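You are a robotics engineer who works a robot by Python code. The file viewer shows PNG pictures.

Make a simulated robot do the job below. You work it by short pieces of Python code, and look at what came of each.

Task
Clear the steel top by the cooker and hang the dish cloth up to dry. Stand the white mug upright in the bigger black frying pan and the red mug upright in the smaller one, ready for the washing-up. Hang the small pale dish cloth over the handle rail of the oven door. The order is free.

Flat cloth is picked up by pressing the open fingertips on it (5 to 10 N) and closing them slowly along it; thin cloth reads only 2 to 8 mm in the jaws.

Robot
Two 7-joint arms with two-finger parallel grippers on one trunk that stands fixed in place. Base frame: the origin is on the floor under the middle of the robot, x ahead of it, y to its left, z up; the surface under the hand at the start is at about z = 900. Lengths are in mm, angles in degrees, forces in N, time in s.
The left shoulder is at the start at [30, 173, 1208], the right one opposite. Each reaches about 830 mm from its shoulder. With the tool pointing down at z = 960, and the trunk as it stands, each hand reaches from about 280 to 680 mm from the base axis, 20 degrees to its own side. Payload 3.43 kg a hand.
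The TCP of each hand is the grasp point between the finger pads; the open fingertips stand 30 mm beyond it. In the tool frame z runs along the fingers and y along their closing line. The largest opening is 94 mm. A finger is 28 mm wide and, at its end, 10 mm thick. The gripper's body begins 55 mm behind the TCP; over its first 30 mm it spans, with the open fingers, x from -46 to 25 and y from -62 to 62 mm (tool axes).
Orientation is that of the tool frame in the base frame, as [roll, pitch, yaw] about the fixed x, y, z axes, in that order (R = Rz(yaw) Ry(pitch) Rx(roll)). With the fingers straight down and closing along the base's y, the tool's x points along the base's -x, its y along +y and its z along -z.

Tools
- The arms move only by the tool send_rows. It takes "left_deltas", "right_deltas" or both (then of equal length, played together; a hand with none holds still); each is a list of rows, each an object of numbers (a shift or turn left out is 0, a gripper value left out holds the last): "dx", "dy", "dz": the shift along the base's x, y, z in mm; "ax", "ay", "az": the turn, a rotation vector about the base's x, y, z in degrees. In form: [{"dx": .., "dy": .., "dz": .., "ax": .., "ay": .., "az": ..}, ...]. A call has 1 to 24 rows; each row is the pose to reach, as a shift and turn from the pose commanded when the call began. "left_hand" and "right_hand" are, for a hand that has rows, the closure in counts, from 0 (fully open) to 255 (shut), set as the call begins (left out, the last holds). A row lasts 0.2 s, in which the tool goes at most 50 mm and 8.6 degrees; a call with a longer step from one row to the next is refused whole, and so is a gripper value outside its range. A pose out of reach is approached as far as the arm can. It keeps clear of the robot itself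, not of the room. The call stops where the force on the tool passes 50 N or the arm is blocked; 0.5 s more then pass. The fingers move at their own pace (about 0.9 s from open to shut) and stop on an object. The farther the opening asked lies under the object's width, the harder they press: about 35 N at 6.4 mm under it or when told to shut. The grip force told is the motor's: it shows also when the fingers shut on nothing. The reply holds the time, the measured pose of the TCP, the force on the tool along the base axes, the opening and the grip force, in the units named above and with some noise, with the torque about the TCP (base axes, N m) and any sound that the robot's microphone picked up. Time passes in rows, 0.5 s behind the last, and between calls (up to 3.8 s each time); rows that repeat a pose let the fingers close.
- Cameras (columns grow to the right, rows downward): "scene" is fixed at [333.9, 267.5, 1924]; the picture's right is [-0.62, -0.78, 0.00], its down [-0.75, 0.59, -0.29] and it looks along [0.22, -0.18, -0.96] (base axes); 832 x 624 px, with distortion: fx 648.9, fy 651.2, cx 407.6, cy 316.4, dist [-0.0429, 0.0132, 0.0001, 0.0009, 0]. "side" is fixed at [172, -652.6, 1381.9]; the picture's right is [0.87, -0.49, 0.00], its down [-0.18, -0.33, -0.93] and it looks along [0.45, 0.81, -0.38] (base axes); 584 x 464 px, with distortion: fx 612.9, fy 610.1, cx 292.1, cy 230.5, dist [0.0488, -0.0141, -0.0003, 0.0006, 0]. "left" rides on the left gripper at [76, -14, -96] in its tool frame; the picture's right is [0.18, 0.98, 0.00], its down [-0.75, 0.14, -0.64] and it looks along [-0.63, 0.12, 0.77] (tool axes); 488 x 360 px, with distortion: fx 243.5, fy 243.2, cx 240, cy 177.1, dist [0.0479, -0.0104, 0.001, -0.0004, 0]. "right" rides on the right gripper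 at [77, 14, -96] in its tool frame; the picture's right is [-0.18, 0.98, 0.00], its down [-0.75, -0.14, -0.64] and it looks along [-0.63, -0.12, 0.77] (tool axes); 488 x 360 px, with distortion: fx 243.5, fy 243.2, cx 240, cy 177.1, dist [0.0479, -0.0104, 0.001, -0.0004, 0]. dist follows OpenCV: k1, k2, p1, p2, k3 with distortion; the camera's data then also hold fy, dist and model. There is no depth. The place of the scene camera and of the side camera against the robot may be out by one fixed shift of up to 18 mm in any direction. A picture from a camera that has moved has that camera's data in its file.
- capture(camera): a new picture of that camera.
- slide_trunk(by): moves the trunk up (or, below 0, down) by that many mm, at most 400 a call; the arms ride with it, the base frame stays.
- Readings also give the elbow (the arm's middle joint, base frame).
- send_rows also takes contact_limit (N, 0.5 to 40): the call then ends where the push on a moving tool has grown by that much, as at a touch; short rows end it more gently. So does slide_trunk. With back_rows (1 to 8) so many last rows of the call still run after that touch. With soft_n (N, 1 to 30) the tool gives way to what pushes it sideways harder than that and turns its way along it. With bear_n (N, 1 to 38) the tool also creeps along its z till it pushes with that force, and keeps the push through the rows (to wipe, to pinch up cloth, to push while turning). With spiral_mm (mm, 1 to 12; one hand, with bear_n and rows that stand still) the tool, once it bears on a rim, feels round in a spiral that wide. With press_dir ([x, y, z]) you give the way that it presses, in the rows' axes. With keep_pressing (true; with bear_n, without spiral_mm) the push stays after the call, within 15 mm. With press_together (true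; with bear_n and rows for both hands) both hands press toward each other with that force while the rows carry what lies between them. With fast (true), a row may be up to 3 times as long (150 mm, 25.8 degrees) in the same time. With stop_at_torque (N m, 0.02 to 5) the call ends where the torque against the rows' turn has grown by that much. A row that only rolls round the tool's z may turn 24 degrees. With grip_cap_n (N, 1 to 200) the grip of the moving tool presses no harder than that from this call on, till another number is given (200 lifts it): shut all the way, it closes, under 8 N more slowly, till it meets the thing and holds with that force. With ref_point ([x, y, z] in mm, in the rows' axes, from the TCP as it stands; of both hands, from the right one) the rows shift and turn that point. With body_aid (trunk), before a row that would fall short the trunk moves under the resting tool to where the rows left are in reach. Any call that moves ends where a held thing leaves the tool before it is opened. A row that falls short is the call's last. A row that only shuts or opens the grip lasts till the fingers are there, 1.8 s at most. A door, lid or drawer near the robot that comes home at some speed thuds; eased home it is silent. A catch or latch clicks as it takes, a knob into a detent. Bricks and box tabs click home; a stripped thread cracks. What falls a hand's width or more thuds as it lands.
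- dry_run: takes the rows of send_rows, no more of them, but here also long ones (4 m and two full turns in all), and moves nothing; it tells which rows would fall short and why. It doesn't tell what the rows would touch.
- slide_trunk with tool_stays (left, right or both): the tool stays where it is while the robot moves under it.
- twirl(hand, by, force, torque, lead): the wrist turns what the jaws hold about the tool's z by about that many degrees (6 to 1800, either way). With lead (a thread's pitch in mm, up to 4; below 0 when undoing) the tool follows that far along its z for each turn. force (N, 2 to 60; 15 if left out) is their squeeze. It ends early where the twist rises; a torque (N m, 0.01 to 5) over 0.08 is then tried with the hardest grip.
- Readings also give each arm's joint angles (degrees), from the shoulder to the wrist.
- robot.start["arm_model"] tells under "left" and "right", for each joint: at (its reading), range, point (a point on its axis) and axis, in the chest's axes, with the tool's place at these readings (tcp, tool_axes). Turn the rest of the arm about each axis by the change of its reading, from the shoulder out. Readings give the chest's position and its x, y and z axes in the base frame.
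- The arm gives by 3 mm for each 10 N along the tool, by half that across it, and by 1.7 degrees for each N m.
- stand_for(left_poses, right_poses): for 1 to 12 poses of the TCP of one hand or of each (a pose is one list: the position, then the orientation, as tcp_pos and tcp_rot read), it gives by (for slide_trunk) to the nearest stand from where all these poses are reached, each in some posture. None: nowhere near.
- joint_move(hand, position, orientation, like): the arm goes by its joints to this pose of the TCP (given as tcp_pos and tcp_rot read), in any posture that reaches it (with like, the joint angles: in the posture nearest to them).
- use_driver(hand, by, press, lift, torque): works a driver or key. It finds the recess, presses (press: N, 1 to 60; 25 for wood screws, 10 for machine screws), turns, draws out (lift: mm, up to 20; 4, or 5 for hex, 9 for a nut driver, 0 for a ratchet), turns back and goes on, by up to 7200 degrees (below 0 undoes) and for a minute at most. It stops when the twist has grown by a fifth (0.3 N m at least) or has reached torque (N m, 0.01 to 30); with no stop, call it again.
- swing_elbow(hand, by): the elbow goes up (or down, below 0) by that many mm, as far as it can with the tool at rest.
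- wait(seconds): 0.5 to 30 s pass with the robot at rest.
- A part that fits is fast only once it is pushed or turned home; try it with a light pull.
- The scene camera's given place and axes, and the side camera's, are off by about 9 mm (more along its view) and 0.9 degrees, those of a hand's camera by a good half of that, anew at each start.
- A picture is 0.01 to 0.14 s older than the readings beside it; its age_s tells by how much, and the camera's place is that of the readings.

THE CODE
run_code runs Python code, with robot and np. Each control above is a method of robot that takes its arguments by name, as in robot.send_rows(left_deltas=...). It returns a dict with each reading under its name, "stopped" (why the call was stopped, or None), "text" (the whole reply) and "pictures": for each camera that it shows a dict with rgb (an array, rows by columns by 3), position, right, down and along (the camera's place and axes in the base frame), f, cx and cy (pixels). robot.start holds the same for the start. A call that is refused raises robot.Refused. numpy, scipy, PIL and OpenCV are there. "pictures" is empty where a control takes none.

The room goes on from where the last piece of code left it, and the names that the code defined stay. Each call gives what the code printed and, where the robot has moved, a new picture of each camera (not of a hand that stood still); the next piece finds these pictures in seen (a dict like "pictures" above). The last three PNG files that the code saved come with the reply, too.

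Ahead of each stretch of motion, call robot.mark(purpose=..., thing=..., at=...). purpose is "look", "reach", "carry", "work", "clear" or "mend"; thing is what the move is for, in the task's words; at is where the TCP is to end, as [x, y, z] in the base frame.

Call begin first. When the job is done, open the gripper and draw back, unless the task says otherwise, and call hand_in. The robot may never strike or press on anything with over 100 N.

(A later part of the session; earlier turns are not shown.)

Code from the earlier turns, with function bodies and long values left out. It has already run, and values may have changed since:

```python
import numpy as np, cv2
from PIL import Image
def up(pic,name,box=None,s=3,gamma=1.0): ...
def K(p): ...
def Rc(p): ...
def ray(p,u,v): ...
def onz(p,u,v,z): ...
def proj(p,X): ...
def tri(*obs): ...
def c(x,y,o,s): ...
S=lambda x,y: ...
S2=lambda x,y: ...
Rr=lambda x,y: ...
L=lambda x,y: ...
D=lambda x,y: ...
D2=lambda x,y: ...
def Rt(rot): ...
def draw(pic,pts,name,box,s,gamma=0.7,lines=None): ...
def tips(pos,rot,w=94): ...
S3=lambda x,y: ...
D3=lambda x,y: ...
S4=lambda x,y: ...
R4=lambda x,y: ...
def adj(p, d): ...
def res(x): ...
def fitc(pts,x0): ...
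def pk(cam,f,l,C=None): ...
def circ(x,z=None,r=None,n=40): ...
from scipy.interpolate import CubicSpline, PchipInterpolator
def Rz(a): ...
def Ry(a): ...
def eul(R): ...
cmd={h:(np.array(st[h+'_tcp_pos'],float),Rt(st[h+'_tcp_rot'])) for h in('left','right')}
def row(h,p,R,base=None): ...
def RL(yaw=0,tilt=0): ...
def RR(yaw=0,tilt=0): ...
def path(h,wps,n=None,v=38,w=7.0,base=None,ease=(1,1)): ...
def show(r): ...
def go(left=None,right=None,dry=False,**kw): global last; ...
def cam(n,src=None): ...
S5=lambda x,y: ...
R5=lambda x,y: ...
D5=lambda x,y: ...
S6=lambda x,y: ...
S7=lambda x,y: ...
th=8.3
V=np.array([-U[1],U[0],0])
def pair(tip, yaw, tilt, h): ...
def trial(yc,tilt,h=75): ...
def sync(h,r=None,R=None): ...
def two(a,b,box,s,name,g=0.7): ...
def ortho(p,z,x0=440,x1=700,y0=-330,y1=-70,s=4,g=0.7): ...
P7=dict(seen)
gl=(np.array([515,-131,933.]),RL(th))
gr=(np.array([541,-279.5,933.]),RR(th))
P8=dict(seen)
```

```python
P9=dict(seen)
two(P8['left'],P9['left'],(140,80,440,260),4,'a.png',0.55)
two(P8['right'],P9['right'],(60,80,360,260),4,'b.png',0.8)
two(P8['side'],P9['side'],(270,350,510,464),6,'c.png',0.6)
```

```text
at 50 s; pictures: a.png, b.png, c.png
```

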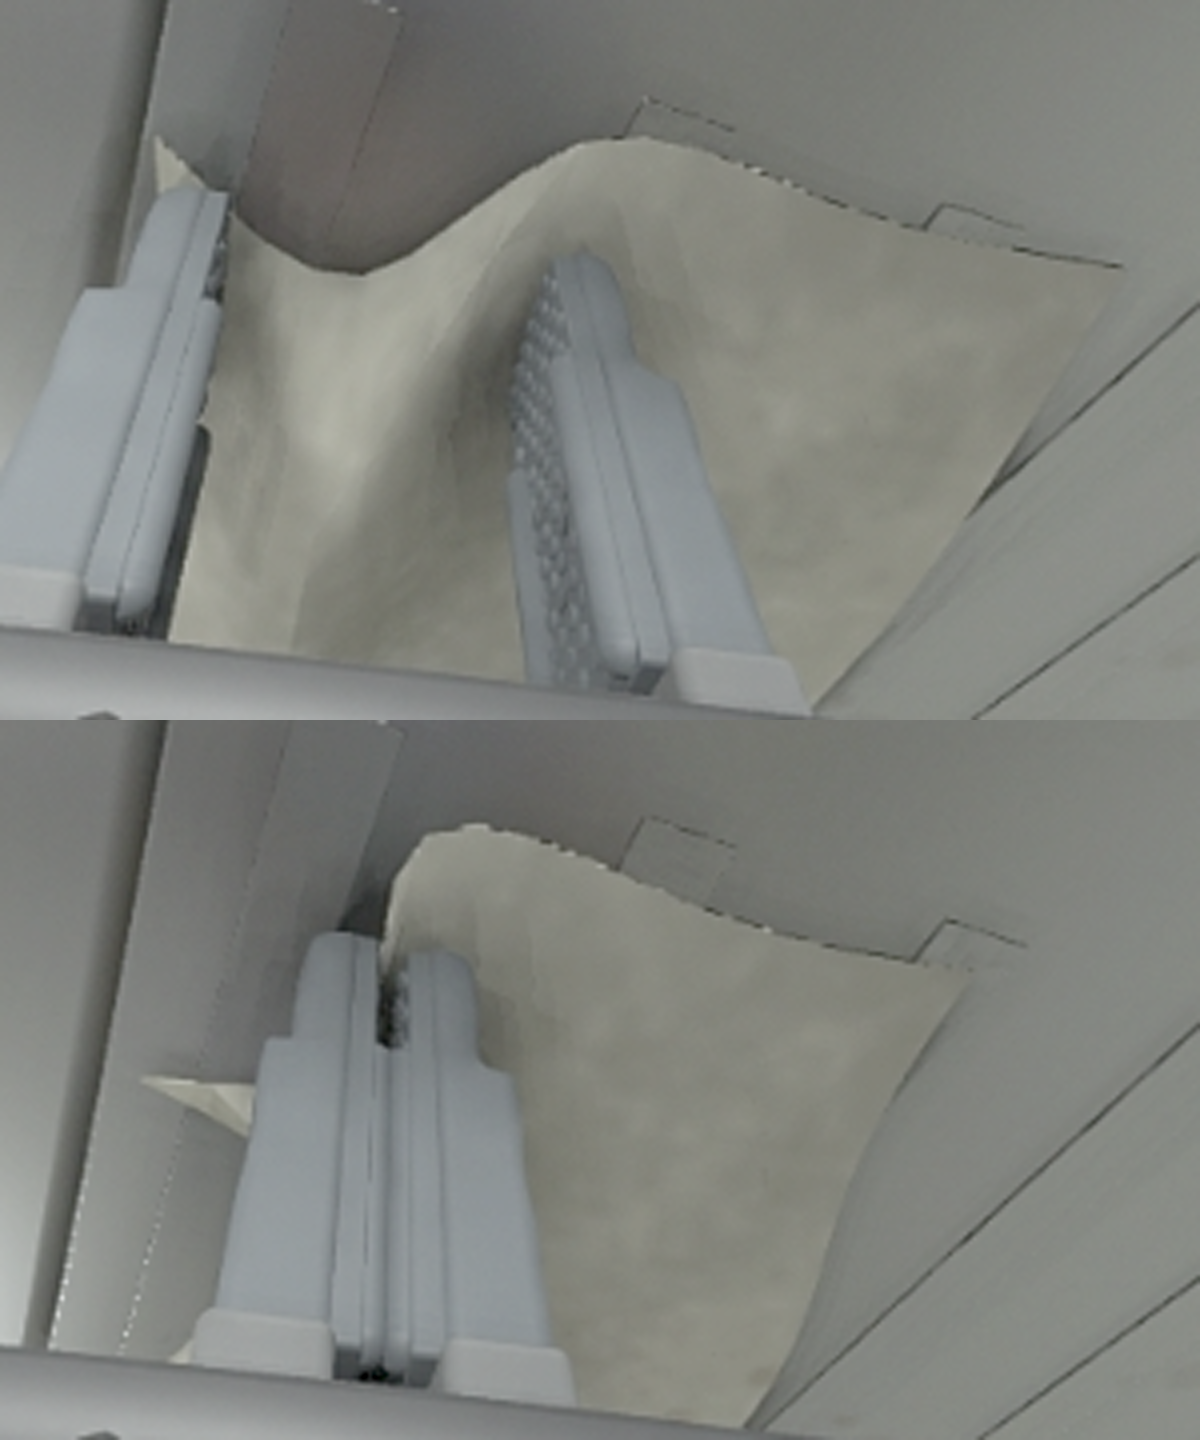

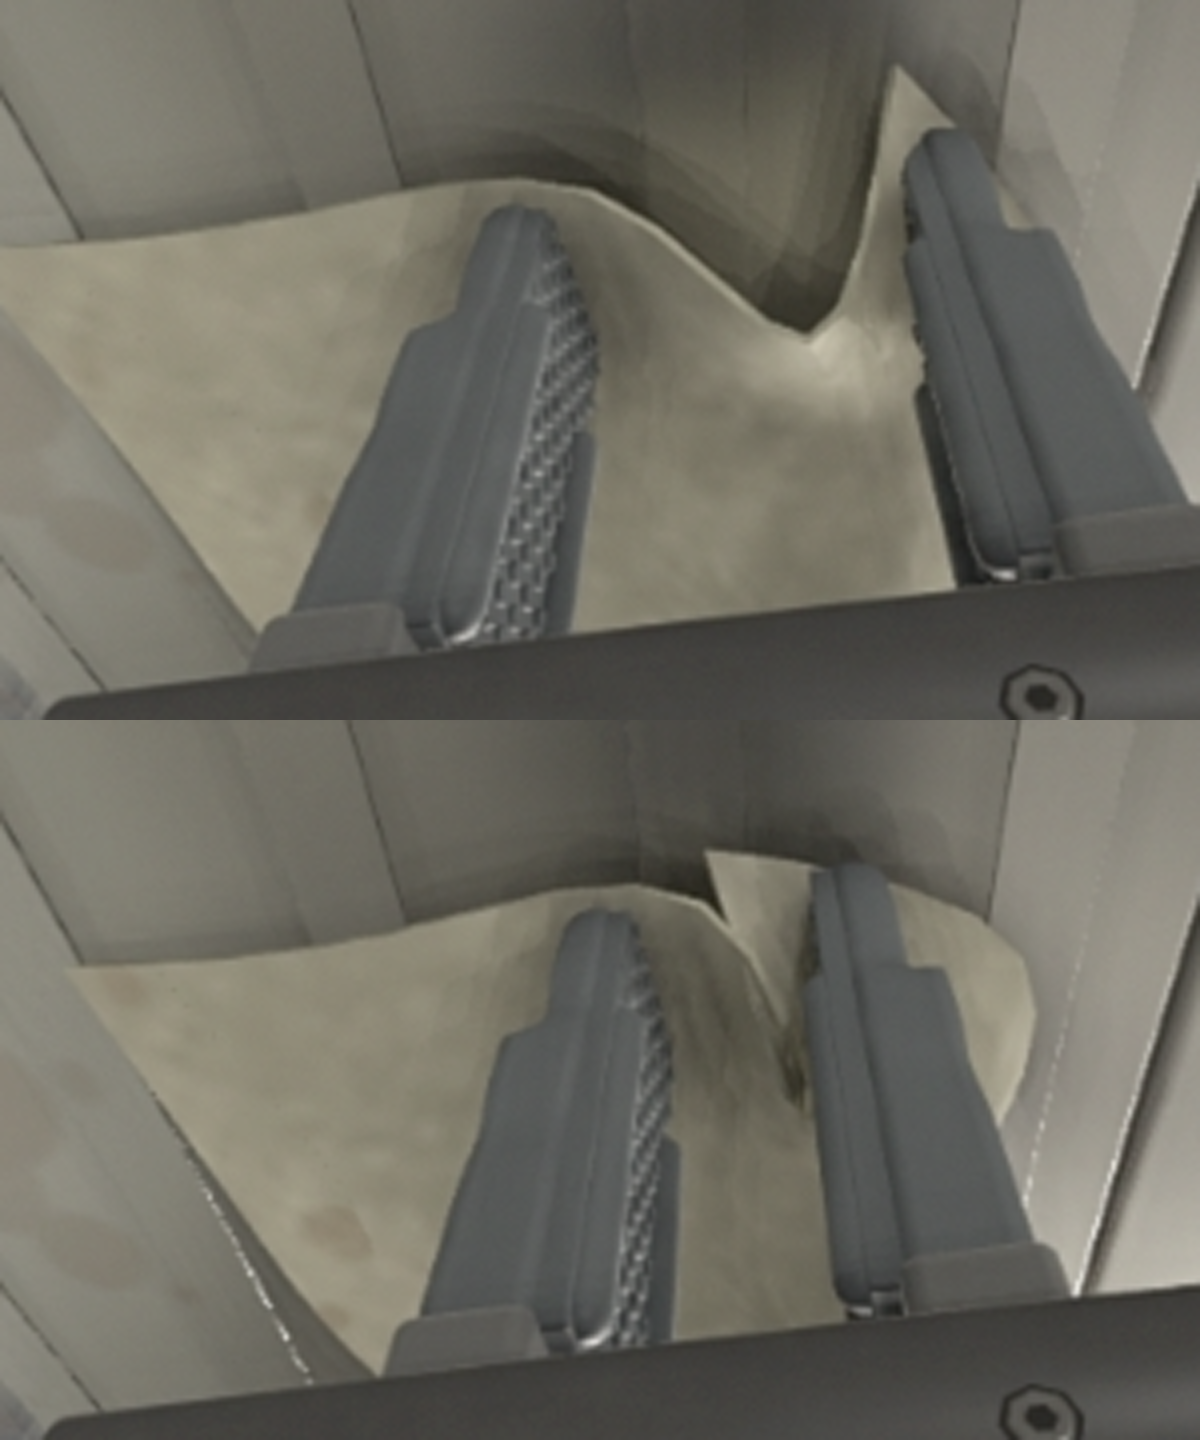

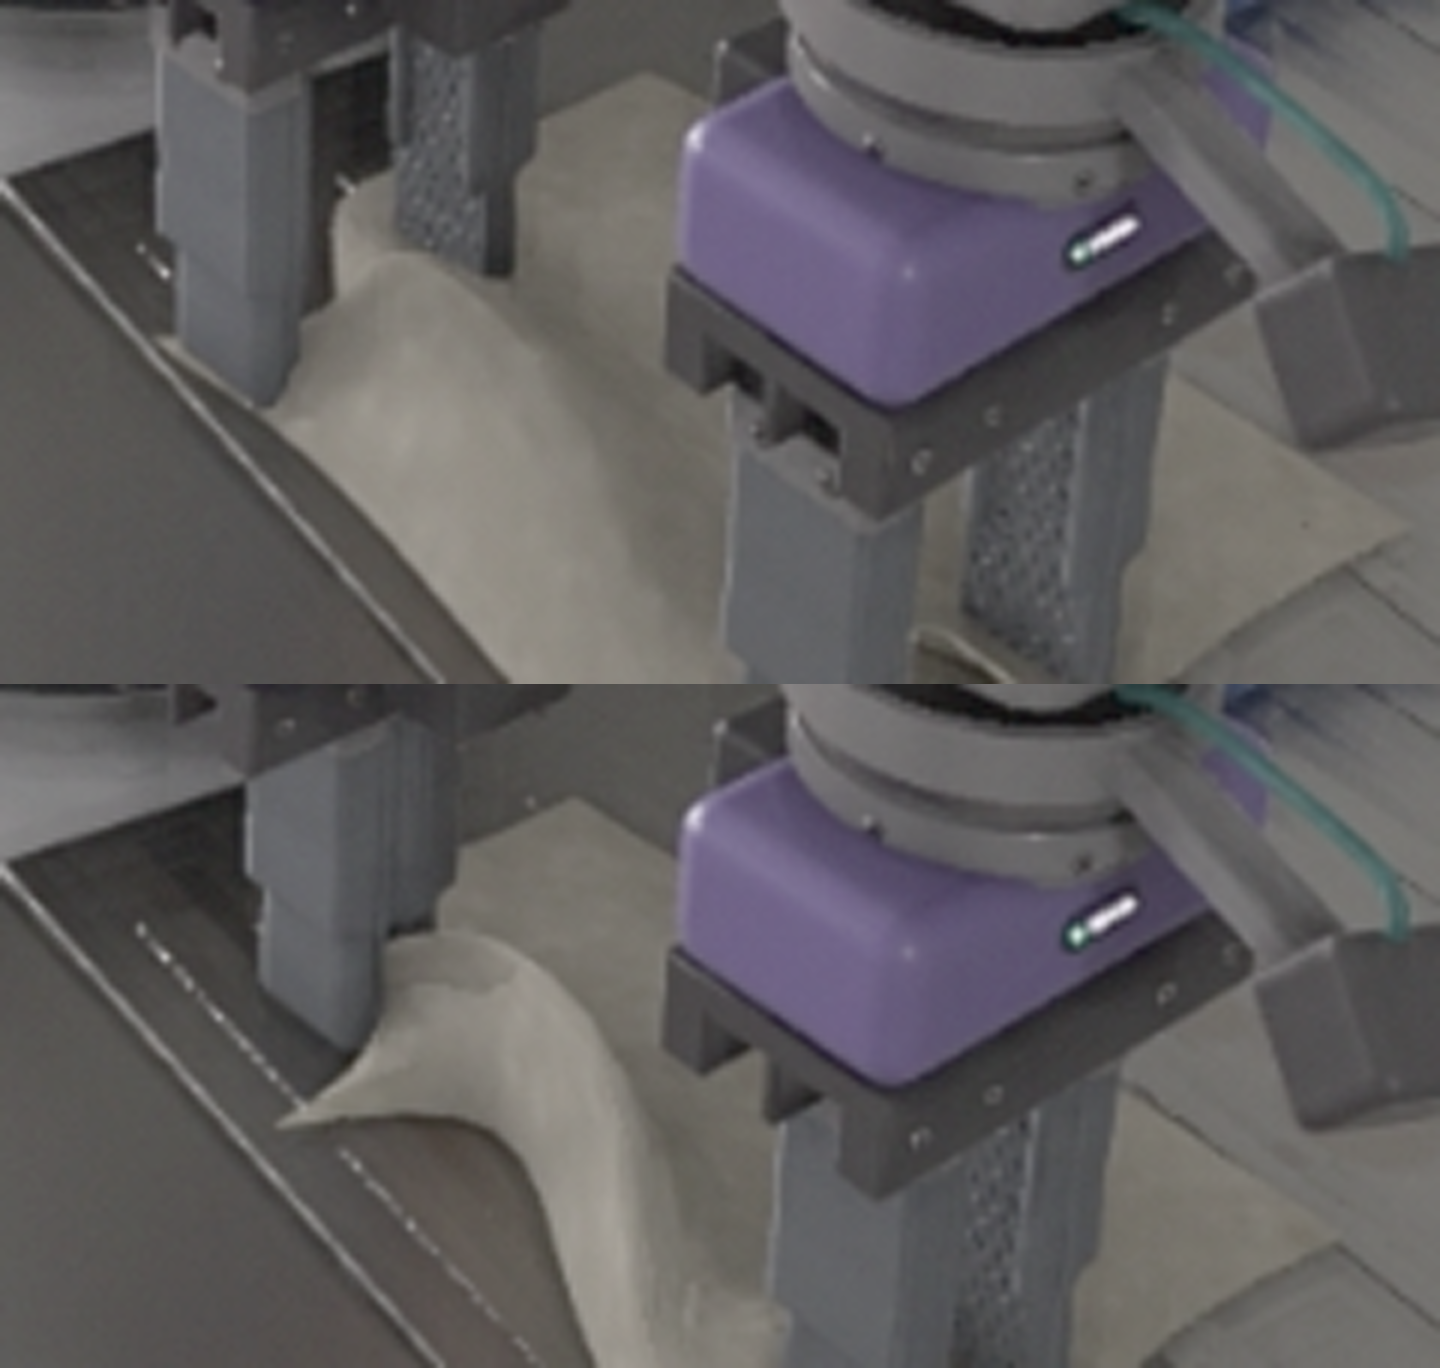

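```python
r=go(left=[cmd['left']]*2,right=[cmd['right']]*2,bear_n=5,left_hand=255,right_hand=255,grip_cap_n=22)
```

```text
stopped: None t 51.3
left [515.0, -132.9, 931.5] [180.0, 0.4, 98.3] F [0.8, -1.9, 5.6] T [-0.06, -0.05, 0.02] w 2.8 gf 22.2 el [327.5, 60.2, 1269.9] q [-21.5, 80.6, 14.4, 57.5, -38.8, 57.9, -31.2]
right [540.2, -278.9, 932.1] [-179.9, 0.1, -81.5] F [-0.9, 2.6, 5.3] T [0.07, 0.01, 0.05] w 20.1 gf 14.1 el [305.4, -305.4, 1317.4] q [18.3, 56.5, 7.6, 77.6, -36.2, 47.0, -87.5]
   left joints allow a turn about the tool's z of: [150.0, -240.0]
   right joints allow a turn about the tool's z of: [320.0, -100.0]
   trunk travel left (down, up): [-325.0, 85.0]
   chest position: [-2.0, -0.3, 1207.7]
at 51 s; pictures: scene, right, side
```

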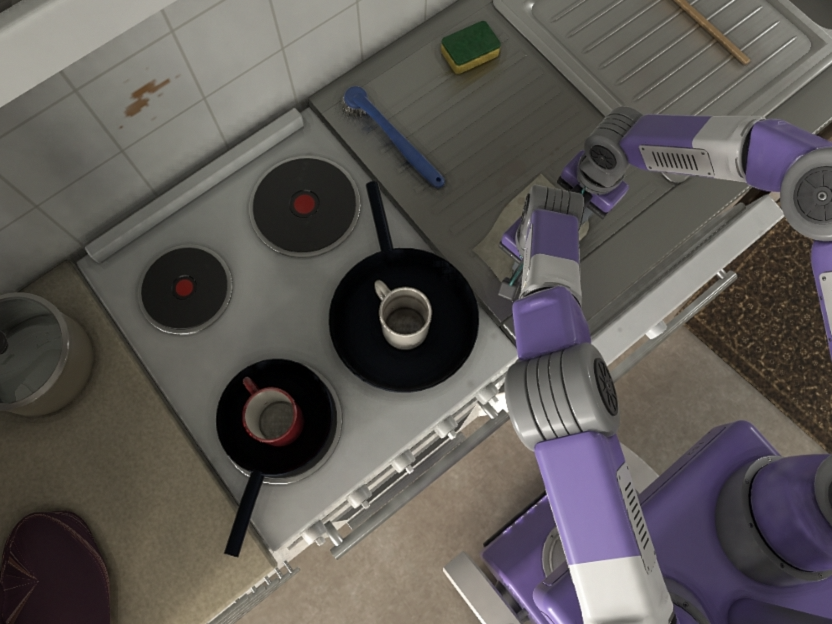

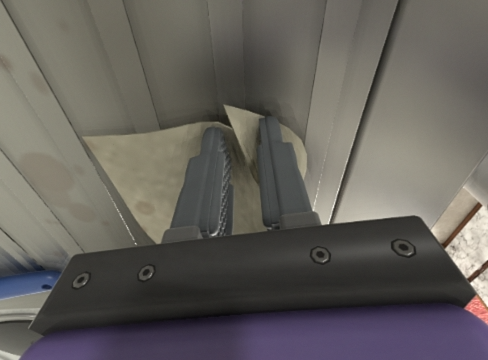

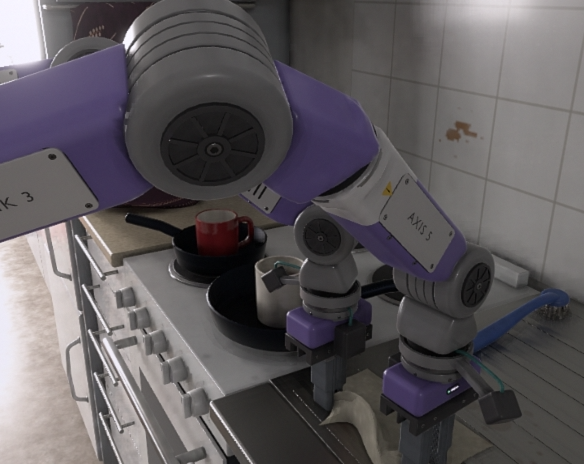

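```python
P10=dict(seen)
two(P9['right'],P10['right'],(160,85,340,215),6,'b.png',0.8)
print(r['text'])
```

```text
clock: 51.3
left_tcp_pos: [515.0, -132.9, 931.5]
left_tcp_rot: [180.0, 0.4, 98.3]
left_ft_force: [0.8, -1.9, 5.6]
left_mean force: [0.36, -1.63, 5.45]
left_ft_torque: [-0.06, -0.05, 0.02]
left_grip_width: 2.8
left_finger_force: 22.2
left_joint angles: [-21.5, 80.6, 14.4, 57.5, -38.8, 57.9, -31.2]
left_elbow: [327.5, 60.2, 1269.9]
right_tcp_pos: [540.2, -278.9, 932.1]
right_tcp_rot: [-179.9, 0.1, -81.5]
right_ft_force: [-0.9, 2.6, 5.3]
right_mean force: [-0.15, 2.46, 5.82]
right_ft_torque: [0.07, 0.01, 0.05]
right_grip_width: 20.1
right_finger_force: 14.1
right_joint angles: [18.3, 56.5, 7.6, 77.6, -36.2, 47.0, -87.5]
right_elbow: [305.4, -305.4, 1317.4]
left joints allow a turn about the tool's z of: [150.0, -240.0]
right joints allow a turn about the tool's z of: [320.0, -100.0]
trunk travel left (down, up): [-325.0, 85.0]
chest position: [-2.0, -0.3, 1207.7]
chest axes: [[1.0, 0.0, 0.0007], [0.0, 1.0, -0.0003], [-0.0007, 0.0003, 1.0]]
at 51 s; pictures: b.png
```

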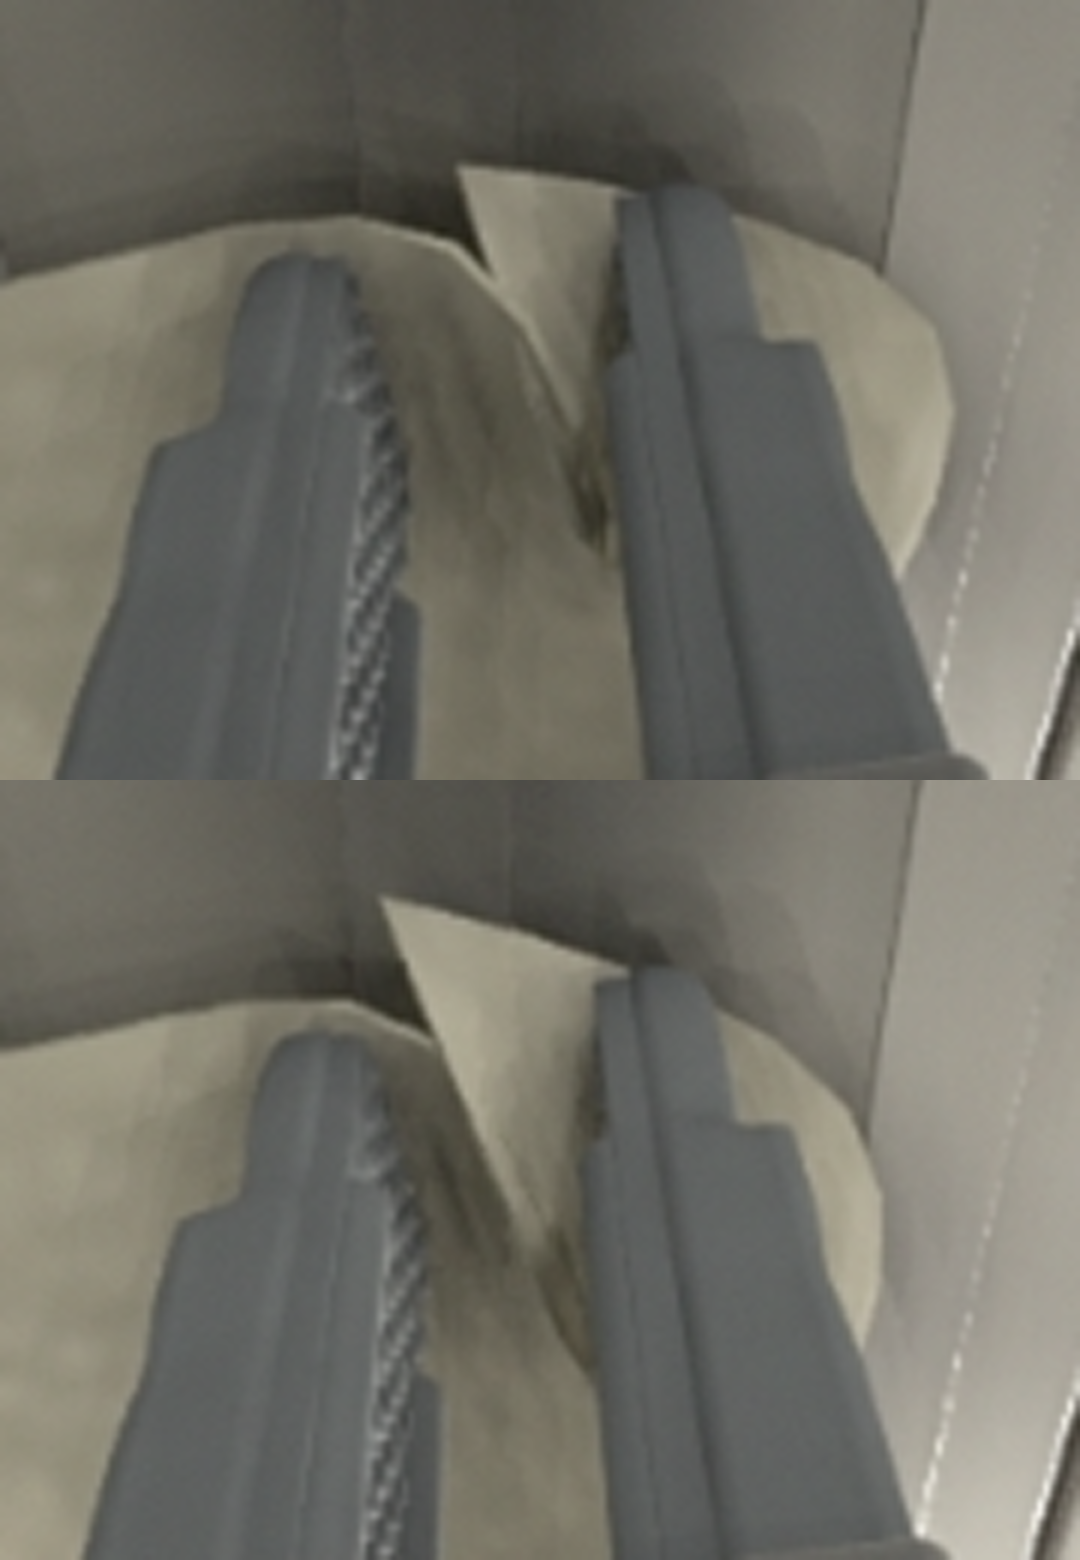

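```python
sync('left',R=RL(th));sync('right',R=RR(th))
r=go(right=[(cmd['right'][0]+3*V,RR(th))]*3,right_hand=255,grip_cap_n=200)
```

```text
stopped: None t 52.6
left [514.4, -132.8, 932.0] [179.9, 0.6, 98.4] F [0.9, -2.3, 5.5] T [-0.1, -0.07, 0.01] w 2.8 gf 21.6 el [327.5, 60.2, 1269.9] q [-21.4, 80.6, 14.5, 57.5, -38.7, 57.8, -31.2]
right [540.4, -277.5, 932.8] [179.9, 0.4, -81.6] F [-0.8, 3.1, 4.5] T [0.1, 0.02, 0.03] w 6.5 gf 17.5 el [303.8, -302.9, 1318.6] q [18.0, 56.6, 7.6, 77.7, -36.0, 47.2, -87.1]
   right joints allow a turn about the tool's z of: [320.0, -100.0]
   trunk travel left (down, up): [-325.0, 85.0]
   chest position: [-1.9, -0.2, 1207.8]
at 53 s; pictures: scene, right, side
```

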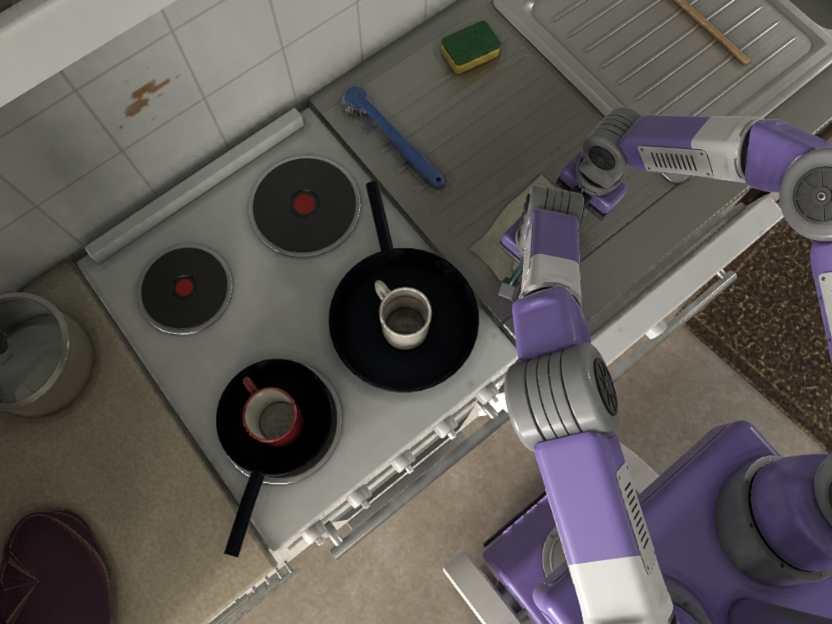

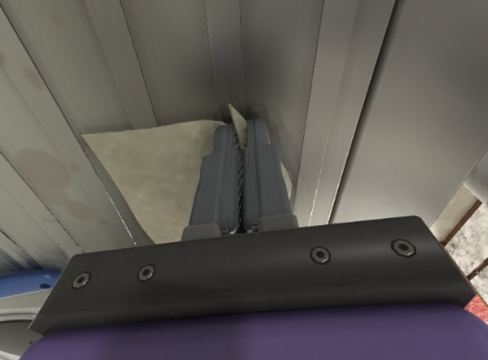

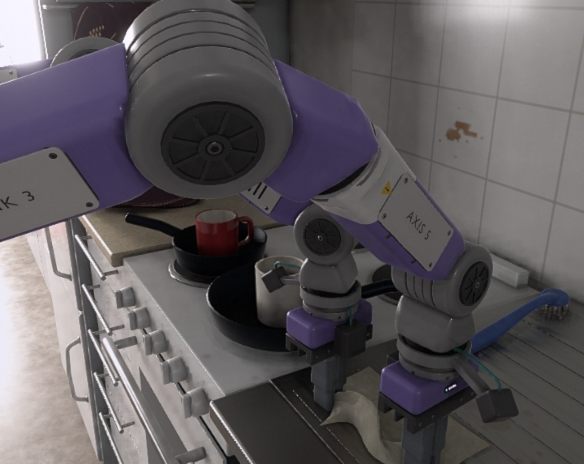

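```python
sync('left',R=RL(th));sync('right',R=RR(th))
mid=(cmd['left'][0]+cmd['right'][0])/2-[0,0,30];dv=cmd['left'][0]-cmd['right'][0]
print(mid,np.linalg.norm(dv),np.degrees(np.arctan2(-dv[0],dv[1])))
def pairpath(wps,n,start,ease=(1,1)):
    # wps: (x,y,z,yaw,tilt,h) of the fingertips' middle
    W=np.array([start]+wps,float)
    seg=np.maximum(np.linalg.norm(np.diff(W[:,:3],axis=0),axis=1),4*np.abs(np.diff(W[:,3:5],axis=0)).max(1))+1e-6
    s=np.r_[0,np.cumsum(seg)];f=PchipInterpolator(s,W)
    k=np.arange(n)+.5;ramp=min(4,n/2.5)
    sp=np.minimum(1,np.minimum(k/ramp if ease[0] else 9,(n-k)/ramp if ease[1] else 9));t=np.clip(np.cumsum(sp)/sp.sum()*s[-1],0,s[-1])
    Q=f(t);pp=[pair(q[:3],q[3],q[4],q[5]) for q in Q]
    return [p[0] for p in pp],[p[1] for p in pp],Q
cur=(*mid,th,0,np.linalg.norm(dv)/2)
pl,pr,Q=pairpath([(mid[0],mid[1],915,th,0,71),(mid[0],mid[1],980,th,0,70.5),(505,-195,1045,5,0,70.5)],10,cur)
h=70.5
seq=[pair((450,-130,1050),2,0,h),pair((400,-20,1045),0,0,h),pair((378,170,960),0,0,h),pair((372,170,860),0,3,h),pair((368,170,820),0,10,h),pair((355,170,790),0,16,h),pair((338,170,762),0,17,h),pair((300,170,830),0,17,h)]
print(go(left=pl+[s[0] for s in seq],right=pr+[s[1] for s in seq],dry=True))
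t=go(left=pl,right=pr,dry=True);print(t)
if t.startswith('every'):
    robot.mark(purpose='carry',thing='dish cloth',at=[372,240,890])
    r=go(left=pl,right=pr);cur=tuple(Q[-1])
```

```text
[ 527.4  -205.15  902.4 ] 147.01948850407553 10.18633008955674
every row is in reach
every row is in reach
stopped: None t 55.1
left [498.4, -123.9, 1072.1] [-179.6, 0.3, 95.2] F [0.5, -3.3, -0.5] T [-0.09, -0.02, 0.02] w 2.7 gf 21.1 el [305.5, 90.1, 1359.3] q [-23.6, 63.7, 17.8, 65.4, -34.8, 68.6, -33.7]
right [511.2, -265.0, 1070.3] [179.6, 0.4, -84.9] F [-0.8, 2.6, -0.9] T [0.09, 0.0, -0.01] w 3.0 gf 5.2 el [248.1, -302.8, 1409.4] q [14.6, 37.7, 10.4, 87.4, -31.2, 57.7, -84.0]
   left joints allow a turn about the tool's z of: [150.0, -250.0]
   right joints allow a turn about the tool's z of: [310.0, -100.0]
   trunk travel left (down, up): [-325.0, 85.0]
   chest position: [0.3, -1.3, 1208.5]
at 55 s; pictures: scene, right, left, side
```

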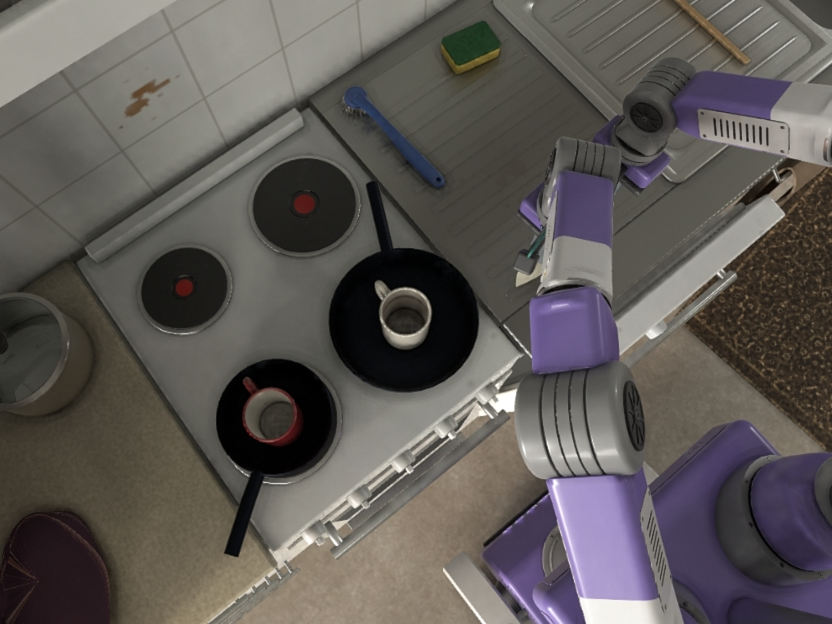

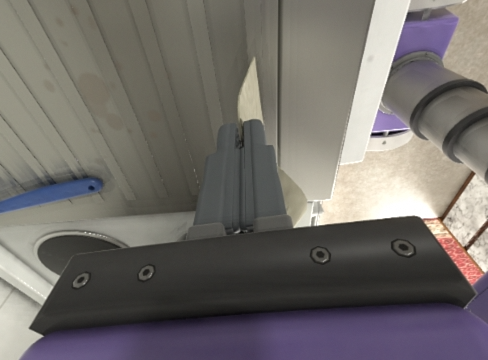

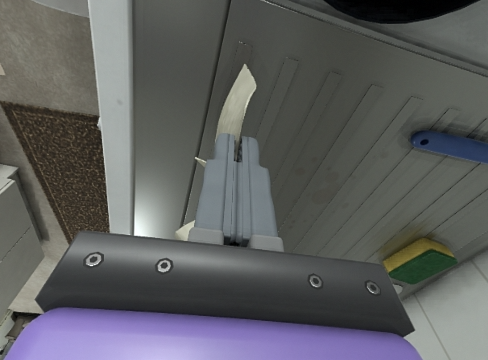

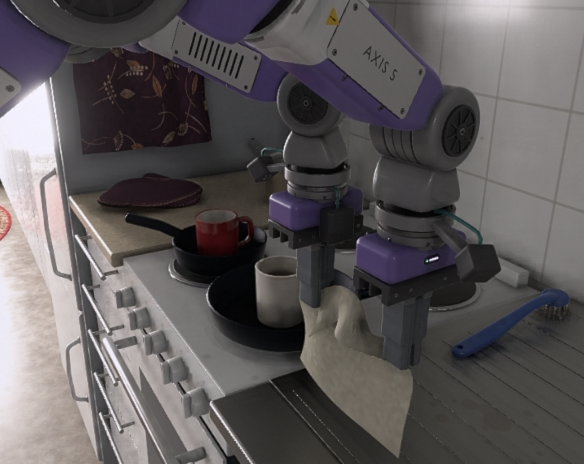

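```python
P11=dict(seen)
q=robot.capture(camera='side');print(q['text'])
draw(cam('side'),None,'a.png',(270,250,460,464),6,0.7)
two(P11['left'],P11['right'],(150,40,340,250),3.5,'b.png',0.7)
print('B',tri((cam('left'),245,64),(cam('side'),301,360)),'D',tri((cam('right'),255,56),(cam('side'),399,458)))
```

```text
taken
B (array([498.8, -95.4, 943.5]), [0.9, 0.9]) D (array([ 498.1, -288.1,  941.9]), [0.5, 0.5])
at 57 s; pictures: a.png, b.png
```

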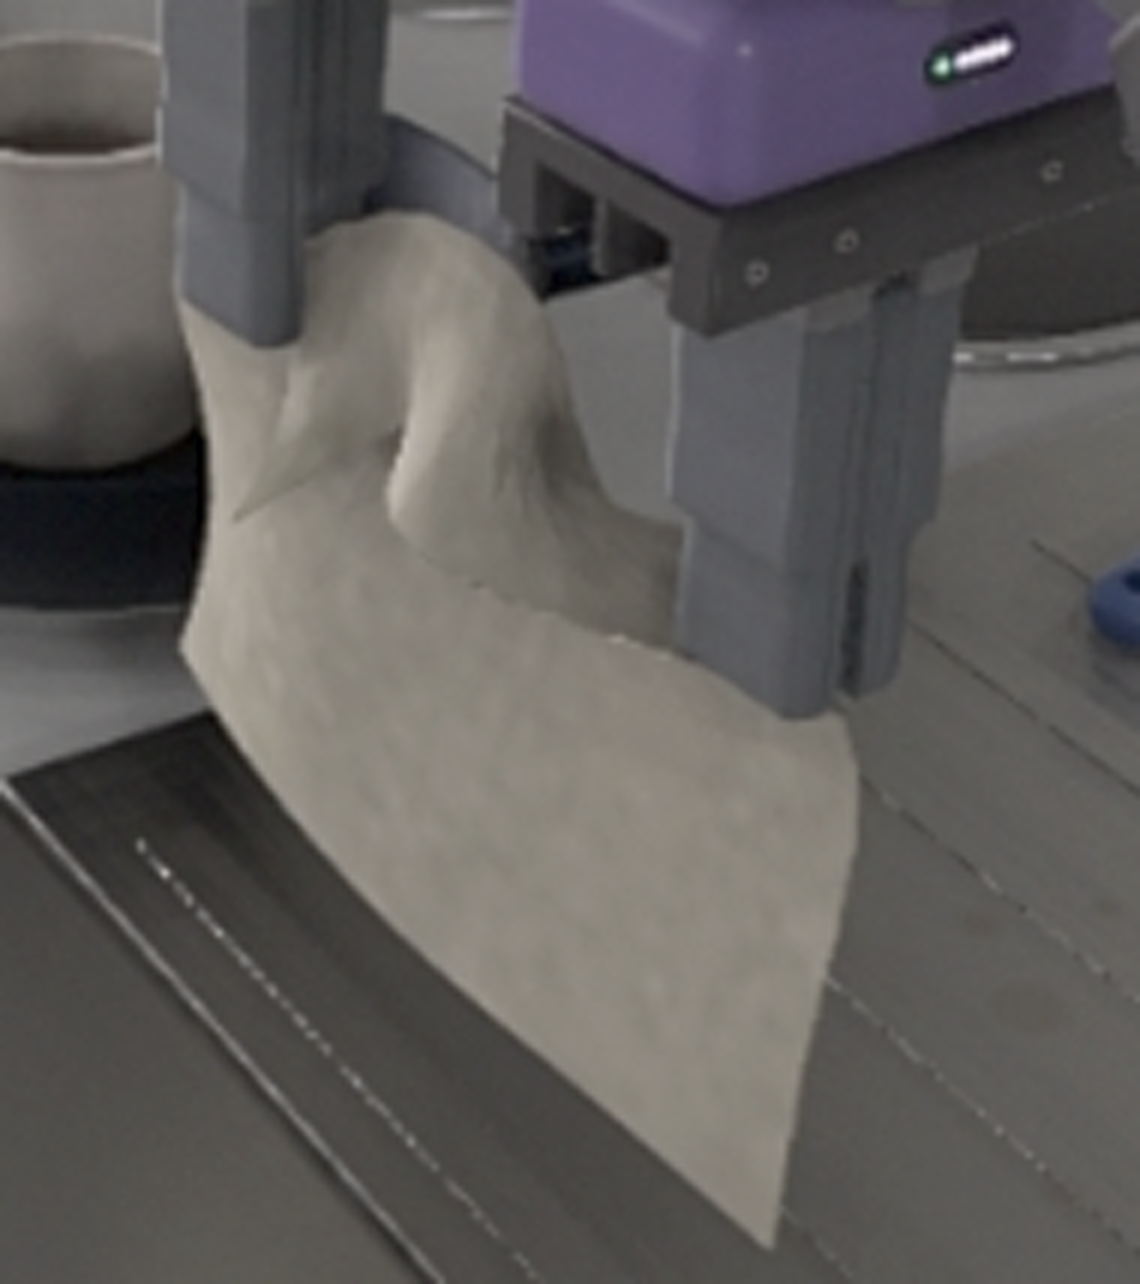

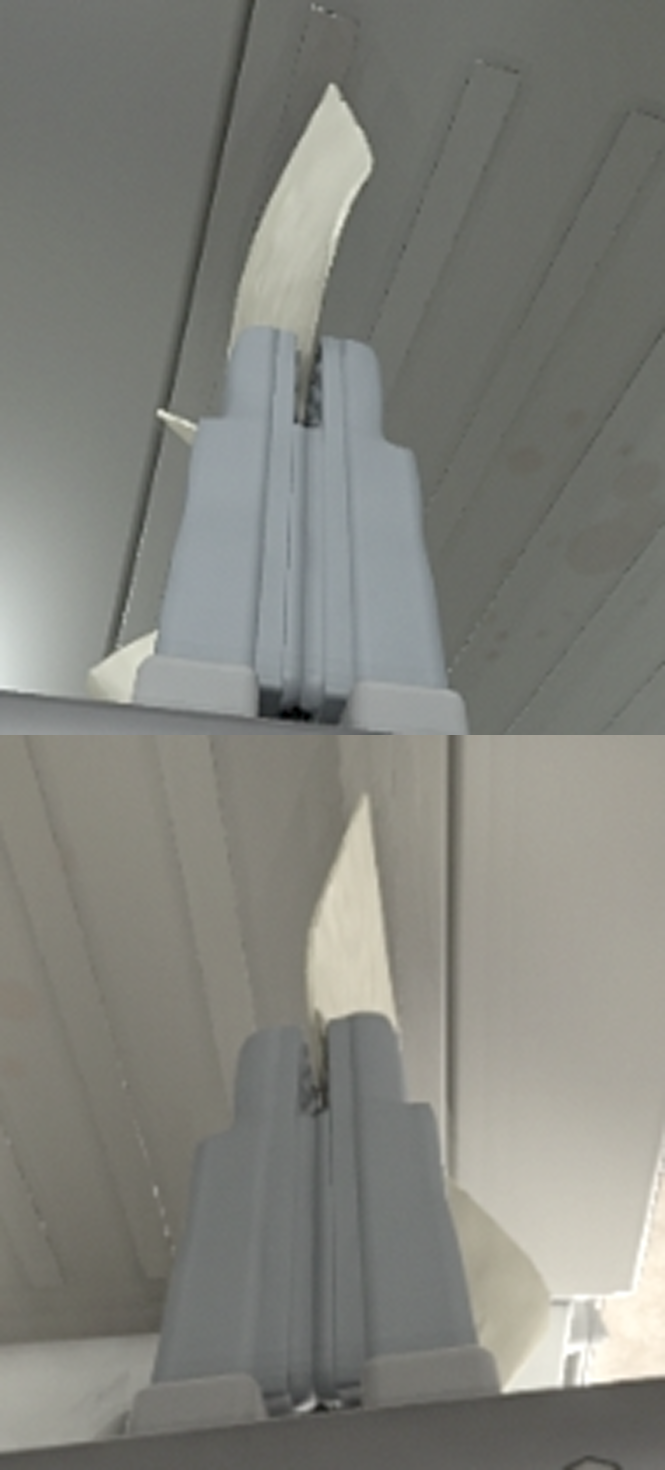

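```python
print({k:v for k,v in q.items() if k!='pictures'})
D6=lambda x,y:c(x,y,(270,250),6)
hem_side=[D6(*p) for p in [(182,655),(240,742),(300,820),(380,912),(480,1005),(580,1090),(680,1175),(772,1250)]]
print([onz(cam('side'),*p,942.5).round(1).tolist() for p in hem_side])
L7=lambda x,y:c(x,y,(150,40),3.5)
print([onz(cam('left'),*L7(*p),942.5).round(1).tolist() for p in [(333,85),(300,140),(265,200),(243,260),(232,330)]])
print([onz(cam('right'),*L7(p[0],p[1]-735),942.5).round(1).tolist() for p in [(366,795),(378,880),(390,960),(400,1030)]])
print('cornerA',tri((cam('left'),*L7(157,411)),(cam('side'),*D6(236,520))))
print('bulge',tri((cam('left'),*L7(90,675)),(cam('right'),*L7(550,1310-735)),(cam('side'),*D6(390,495))))
```

```text
{'stopped': None, 'text': 'taken', 'taken': ''}
[[498.8, -90.9, 942.5], [493.5, -123.4, 942.5], [490.4, -151.3, 942.5], [488.6, -182.8, 942.5], [490.0, -214.0, 942.5], [492.4, -241.4, 942.5], [494.8, -267.0, 942.5], [497.3, -288.6, 942.5]]
[[499.6, -96.0, 942.5], [495.3, -111.1, 942.5], [490.4, -128.9, 942.5], [488.6, -147.6, 942.5], [490.5, -170.6, 942.5]]
[[498.5, -287.2, 942.5], [496.6, -267.3, 942.5], [494.4, -246.0, 942.5], [492.4, -224.8, 942.5]]
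cornerA (array([ 475.1, -151.6, 1016. ]), [0.3, 0.3])
bulge (array([ 472.2, -209.1, 1046.8]), [1.9, 5.5, 5.5])
at 57 s; pictures: none, as the robot has not moved
```

```python
h=68.5
for yc in (164,209,254):
  for t1,t2 in ((18,18),(25,20),(30,24)):
    seq=[pair((450,-150,1050),2,3,h),pair((390,-20,1040),0,8,h),pair((378,yc-40,1000),0,t1*.8,h),pair((378,yc,915),0,t1,h),pair((372,yc,860),0,t1,h),pair((368,yc,820),0,t1,h),pair((358,yc,790),0,t2,h),pair((342,yc,763),0,t2,h),pair((315,yc,850),0,t2,h)]
    print(yc,t1,t2,go(left=[s[0] for s in seq],right=[s[1] for s in seq],dry=True)[:170])
```

```text
164 18 18 every row is in reach
164 25 20 every row is in reach
164 30 24 every row is in reach
209 18 18 every row is in reach
209 25 20 every row is in reach
209 30 24 every row is in reach
254 18 18 every row is in reach
254 25 20 every row is in reach
254 30 24 every row is in reach
at 57 s; pictures: scene, side
```

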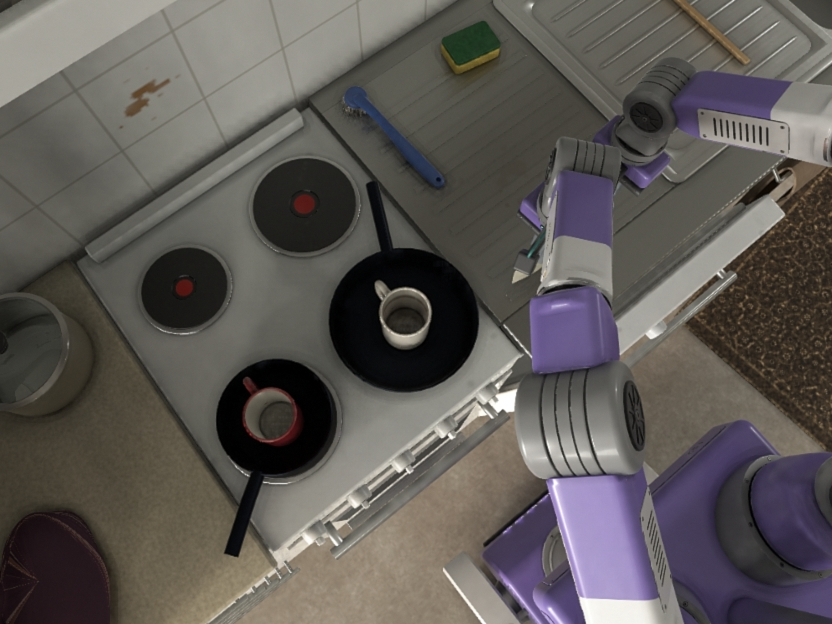

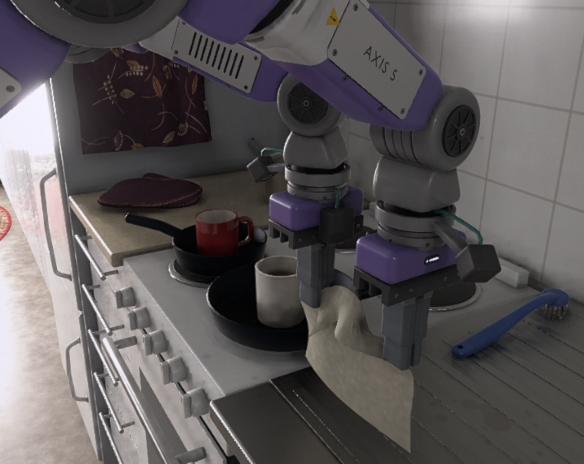

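```python
print('B',onz(cam('side'),306,360,942.5).round(1),'D',onz(cam('side'),410,452,942.5).round(1))
YC=164.5;h=68.5
pl,pr,Q=pairpath([(450,-150,1048,2,3,69),(392,-20,1040,0,8,h),(374,120,1000,0,16,h),(370,YC,945,0,20,h),(370,YC,895,0,20,h)],22,cur)
print(Q.round(0)[:,:3].tolist())
t=go(left=pl,right=pr,dry=True);print(t)
if t.startswith('every'):
    r=go(left=pl,right=pr,left_hand=255,right_hand=255);cur=tuple(Q[-1])
```

```text
B [504.1 -97.  942.5] D [ 512.9 -287.9  942.5]
[[502.0, -193.0, 1045.0], [493.0, -188.0, 1046.0], [479.0, -178.0, 1047.0], [461.0, -162.0, 1048.0], [445.0, -143.0, 1048.0], [431.0, -121.0, 1047.0], [418.0, -97.0, 1046.0], [407.0, -71.0, 1044.0], [398.0, -45.0, 1042.0], [392.0, -20.0, 1040.0], [387.0, 6.0, 1037.0], [383.0, 33.0, 1031.0], [380.0, 61.0, 1024.0], [377.0, 87.0, 1015.0], [375.0, 110.0, 1005.0], [373.0, 131.0, 993.0], [371.0, 153.0, 972.0], [370.0, 164.0, 948.0], [370.0, 164.0, 926.0], [370.0, 164.0, 909.0], [370.0, 164.0, 899.0], [370.0, 164.0, 895.0]]
every row is in reach
stopped: None t 62.2
left [360.5, 233.6, 920.4] [160.4, 0.0, 90.1] F [-0.4, -1.7, 1.1] T [-0.08, 0.01, 0.01] w 2.7 gf 21.2 el [239.6, 346.9, 1386.0] q [27.3, 39.7, 9.1, 138.9, -145.7, 29.1, 30.4]
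right [361.1, 96.6, 925.7] [-159.8, -0.1, -90.1] F [0.1, 1.4, -0.4] T [0.01, 0.02, -0.03] w 3.0 gf 5.4 el [220.6, 12.9, 1397.6] q [-52.8, 63.5, -13.2, 116.9, -89.0, 16.5, 42.3]
   left joints allow a turn about the tool's z of: [220.0, -220.0]
   right joints allow a turn about the tool's z of: [360.0, -210.0]
   trunk travel left (down, up): [-325.0, 85.0]
   chest position: [0.3, -1.2, 1208.3]
at 63 s; pictures: scene, right, left, side
```

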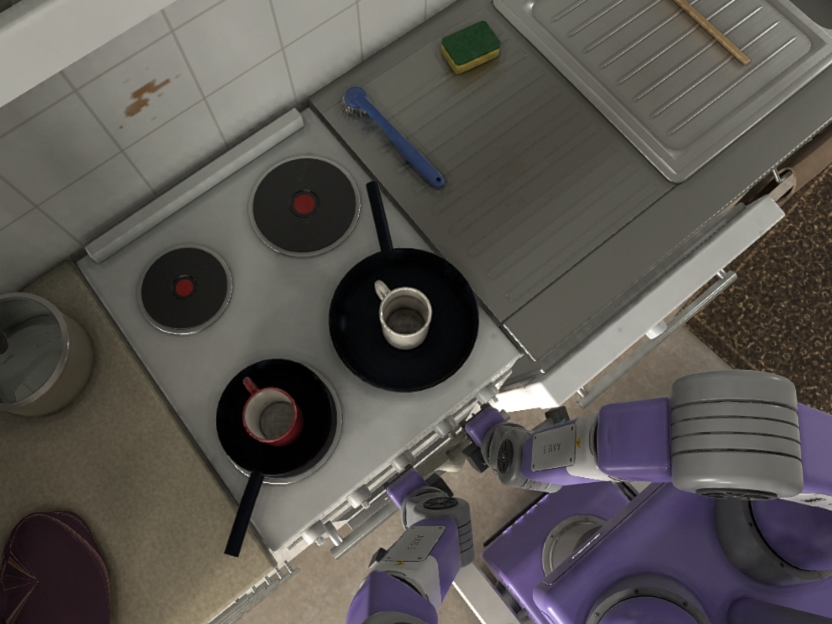

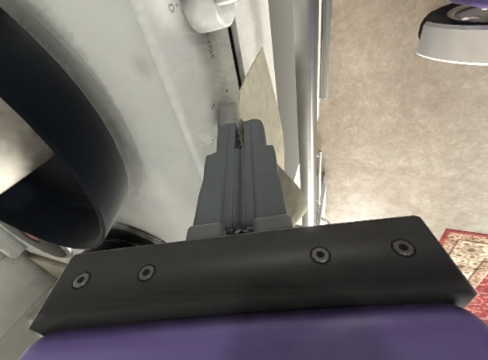

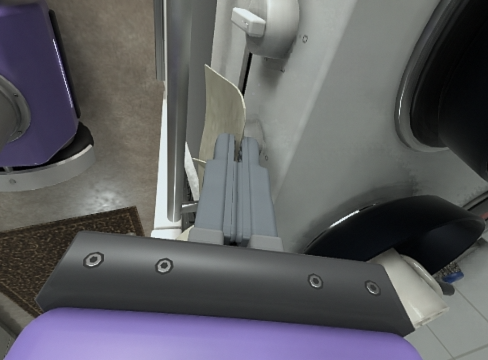

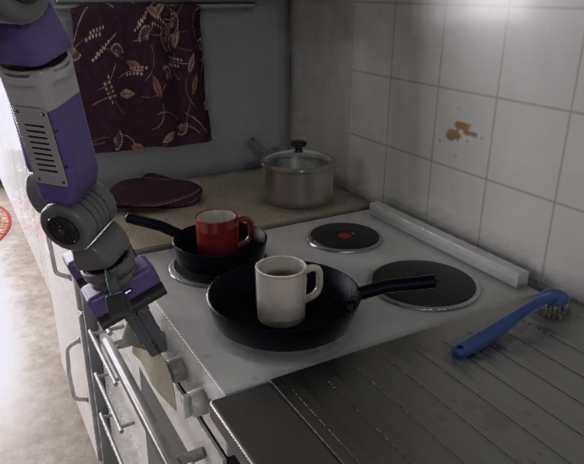

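```python
P12=dict(seen)
railpts=np.array([[357+9.5*np.cos(a),y,745+9.5*np.sin(a)] for y in np.arange(10,400,20) for a in (0,np.pi)])
knobs=np.array([[381.5,y,833+dz] for y in(28.4,119.3,209.3,299.8,391.6) for dz in(-19,19)])
pts=np.vstack([railpts,knobs])
draw(cam('left'),pts,'a.png',(130,0,330,260),5,0.8)
draw(cam('right'),pts,'b.png',(160,0,360,260),5,0.9)
draw(cam('side'),pts,'c.png',(70,290,240,464),7,0.7)
```

```text
at 63 s; pictures: a.png, b.png, c.png
```

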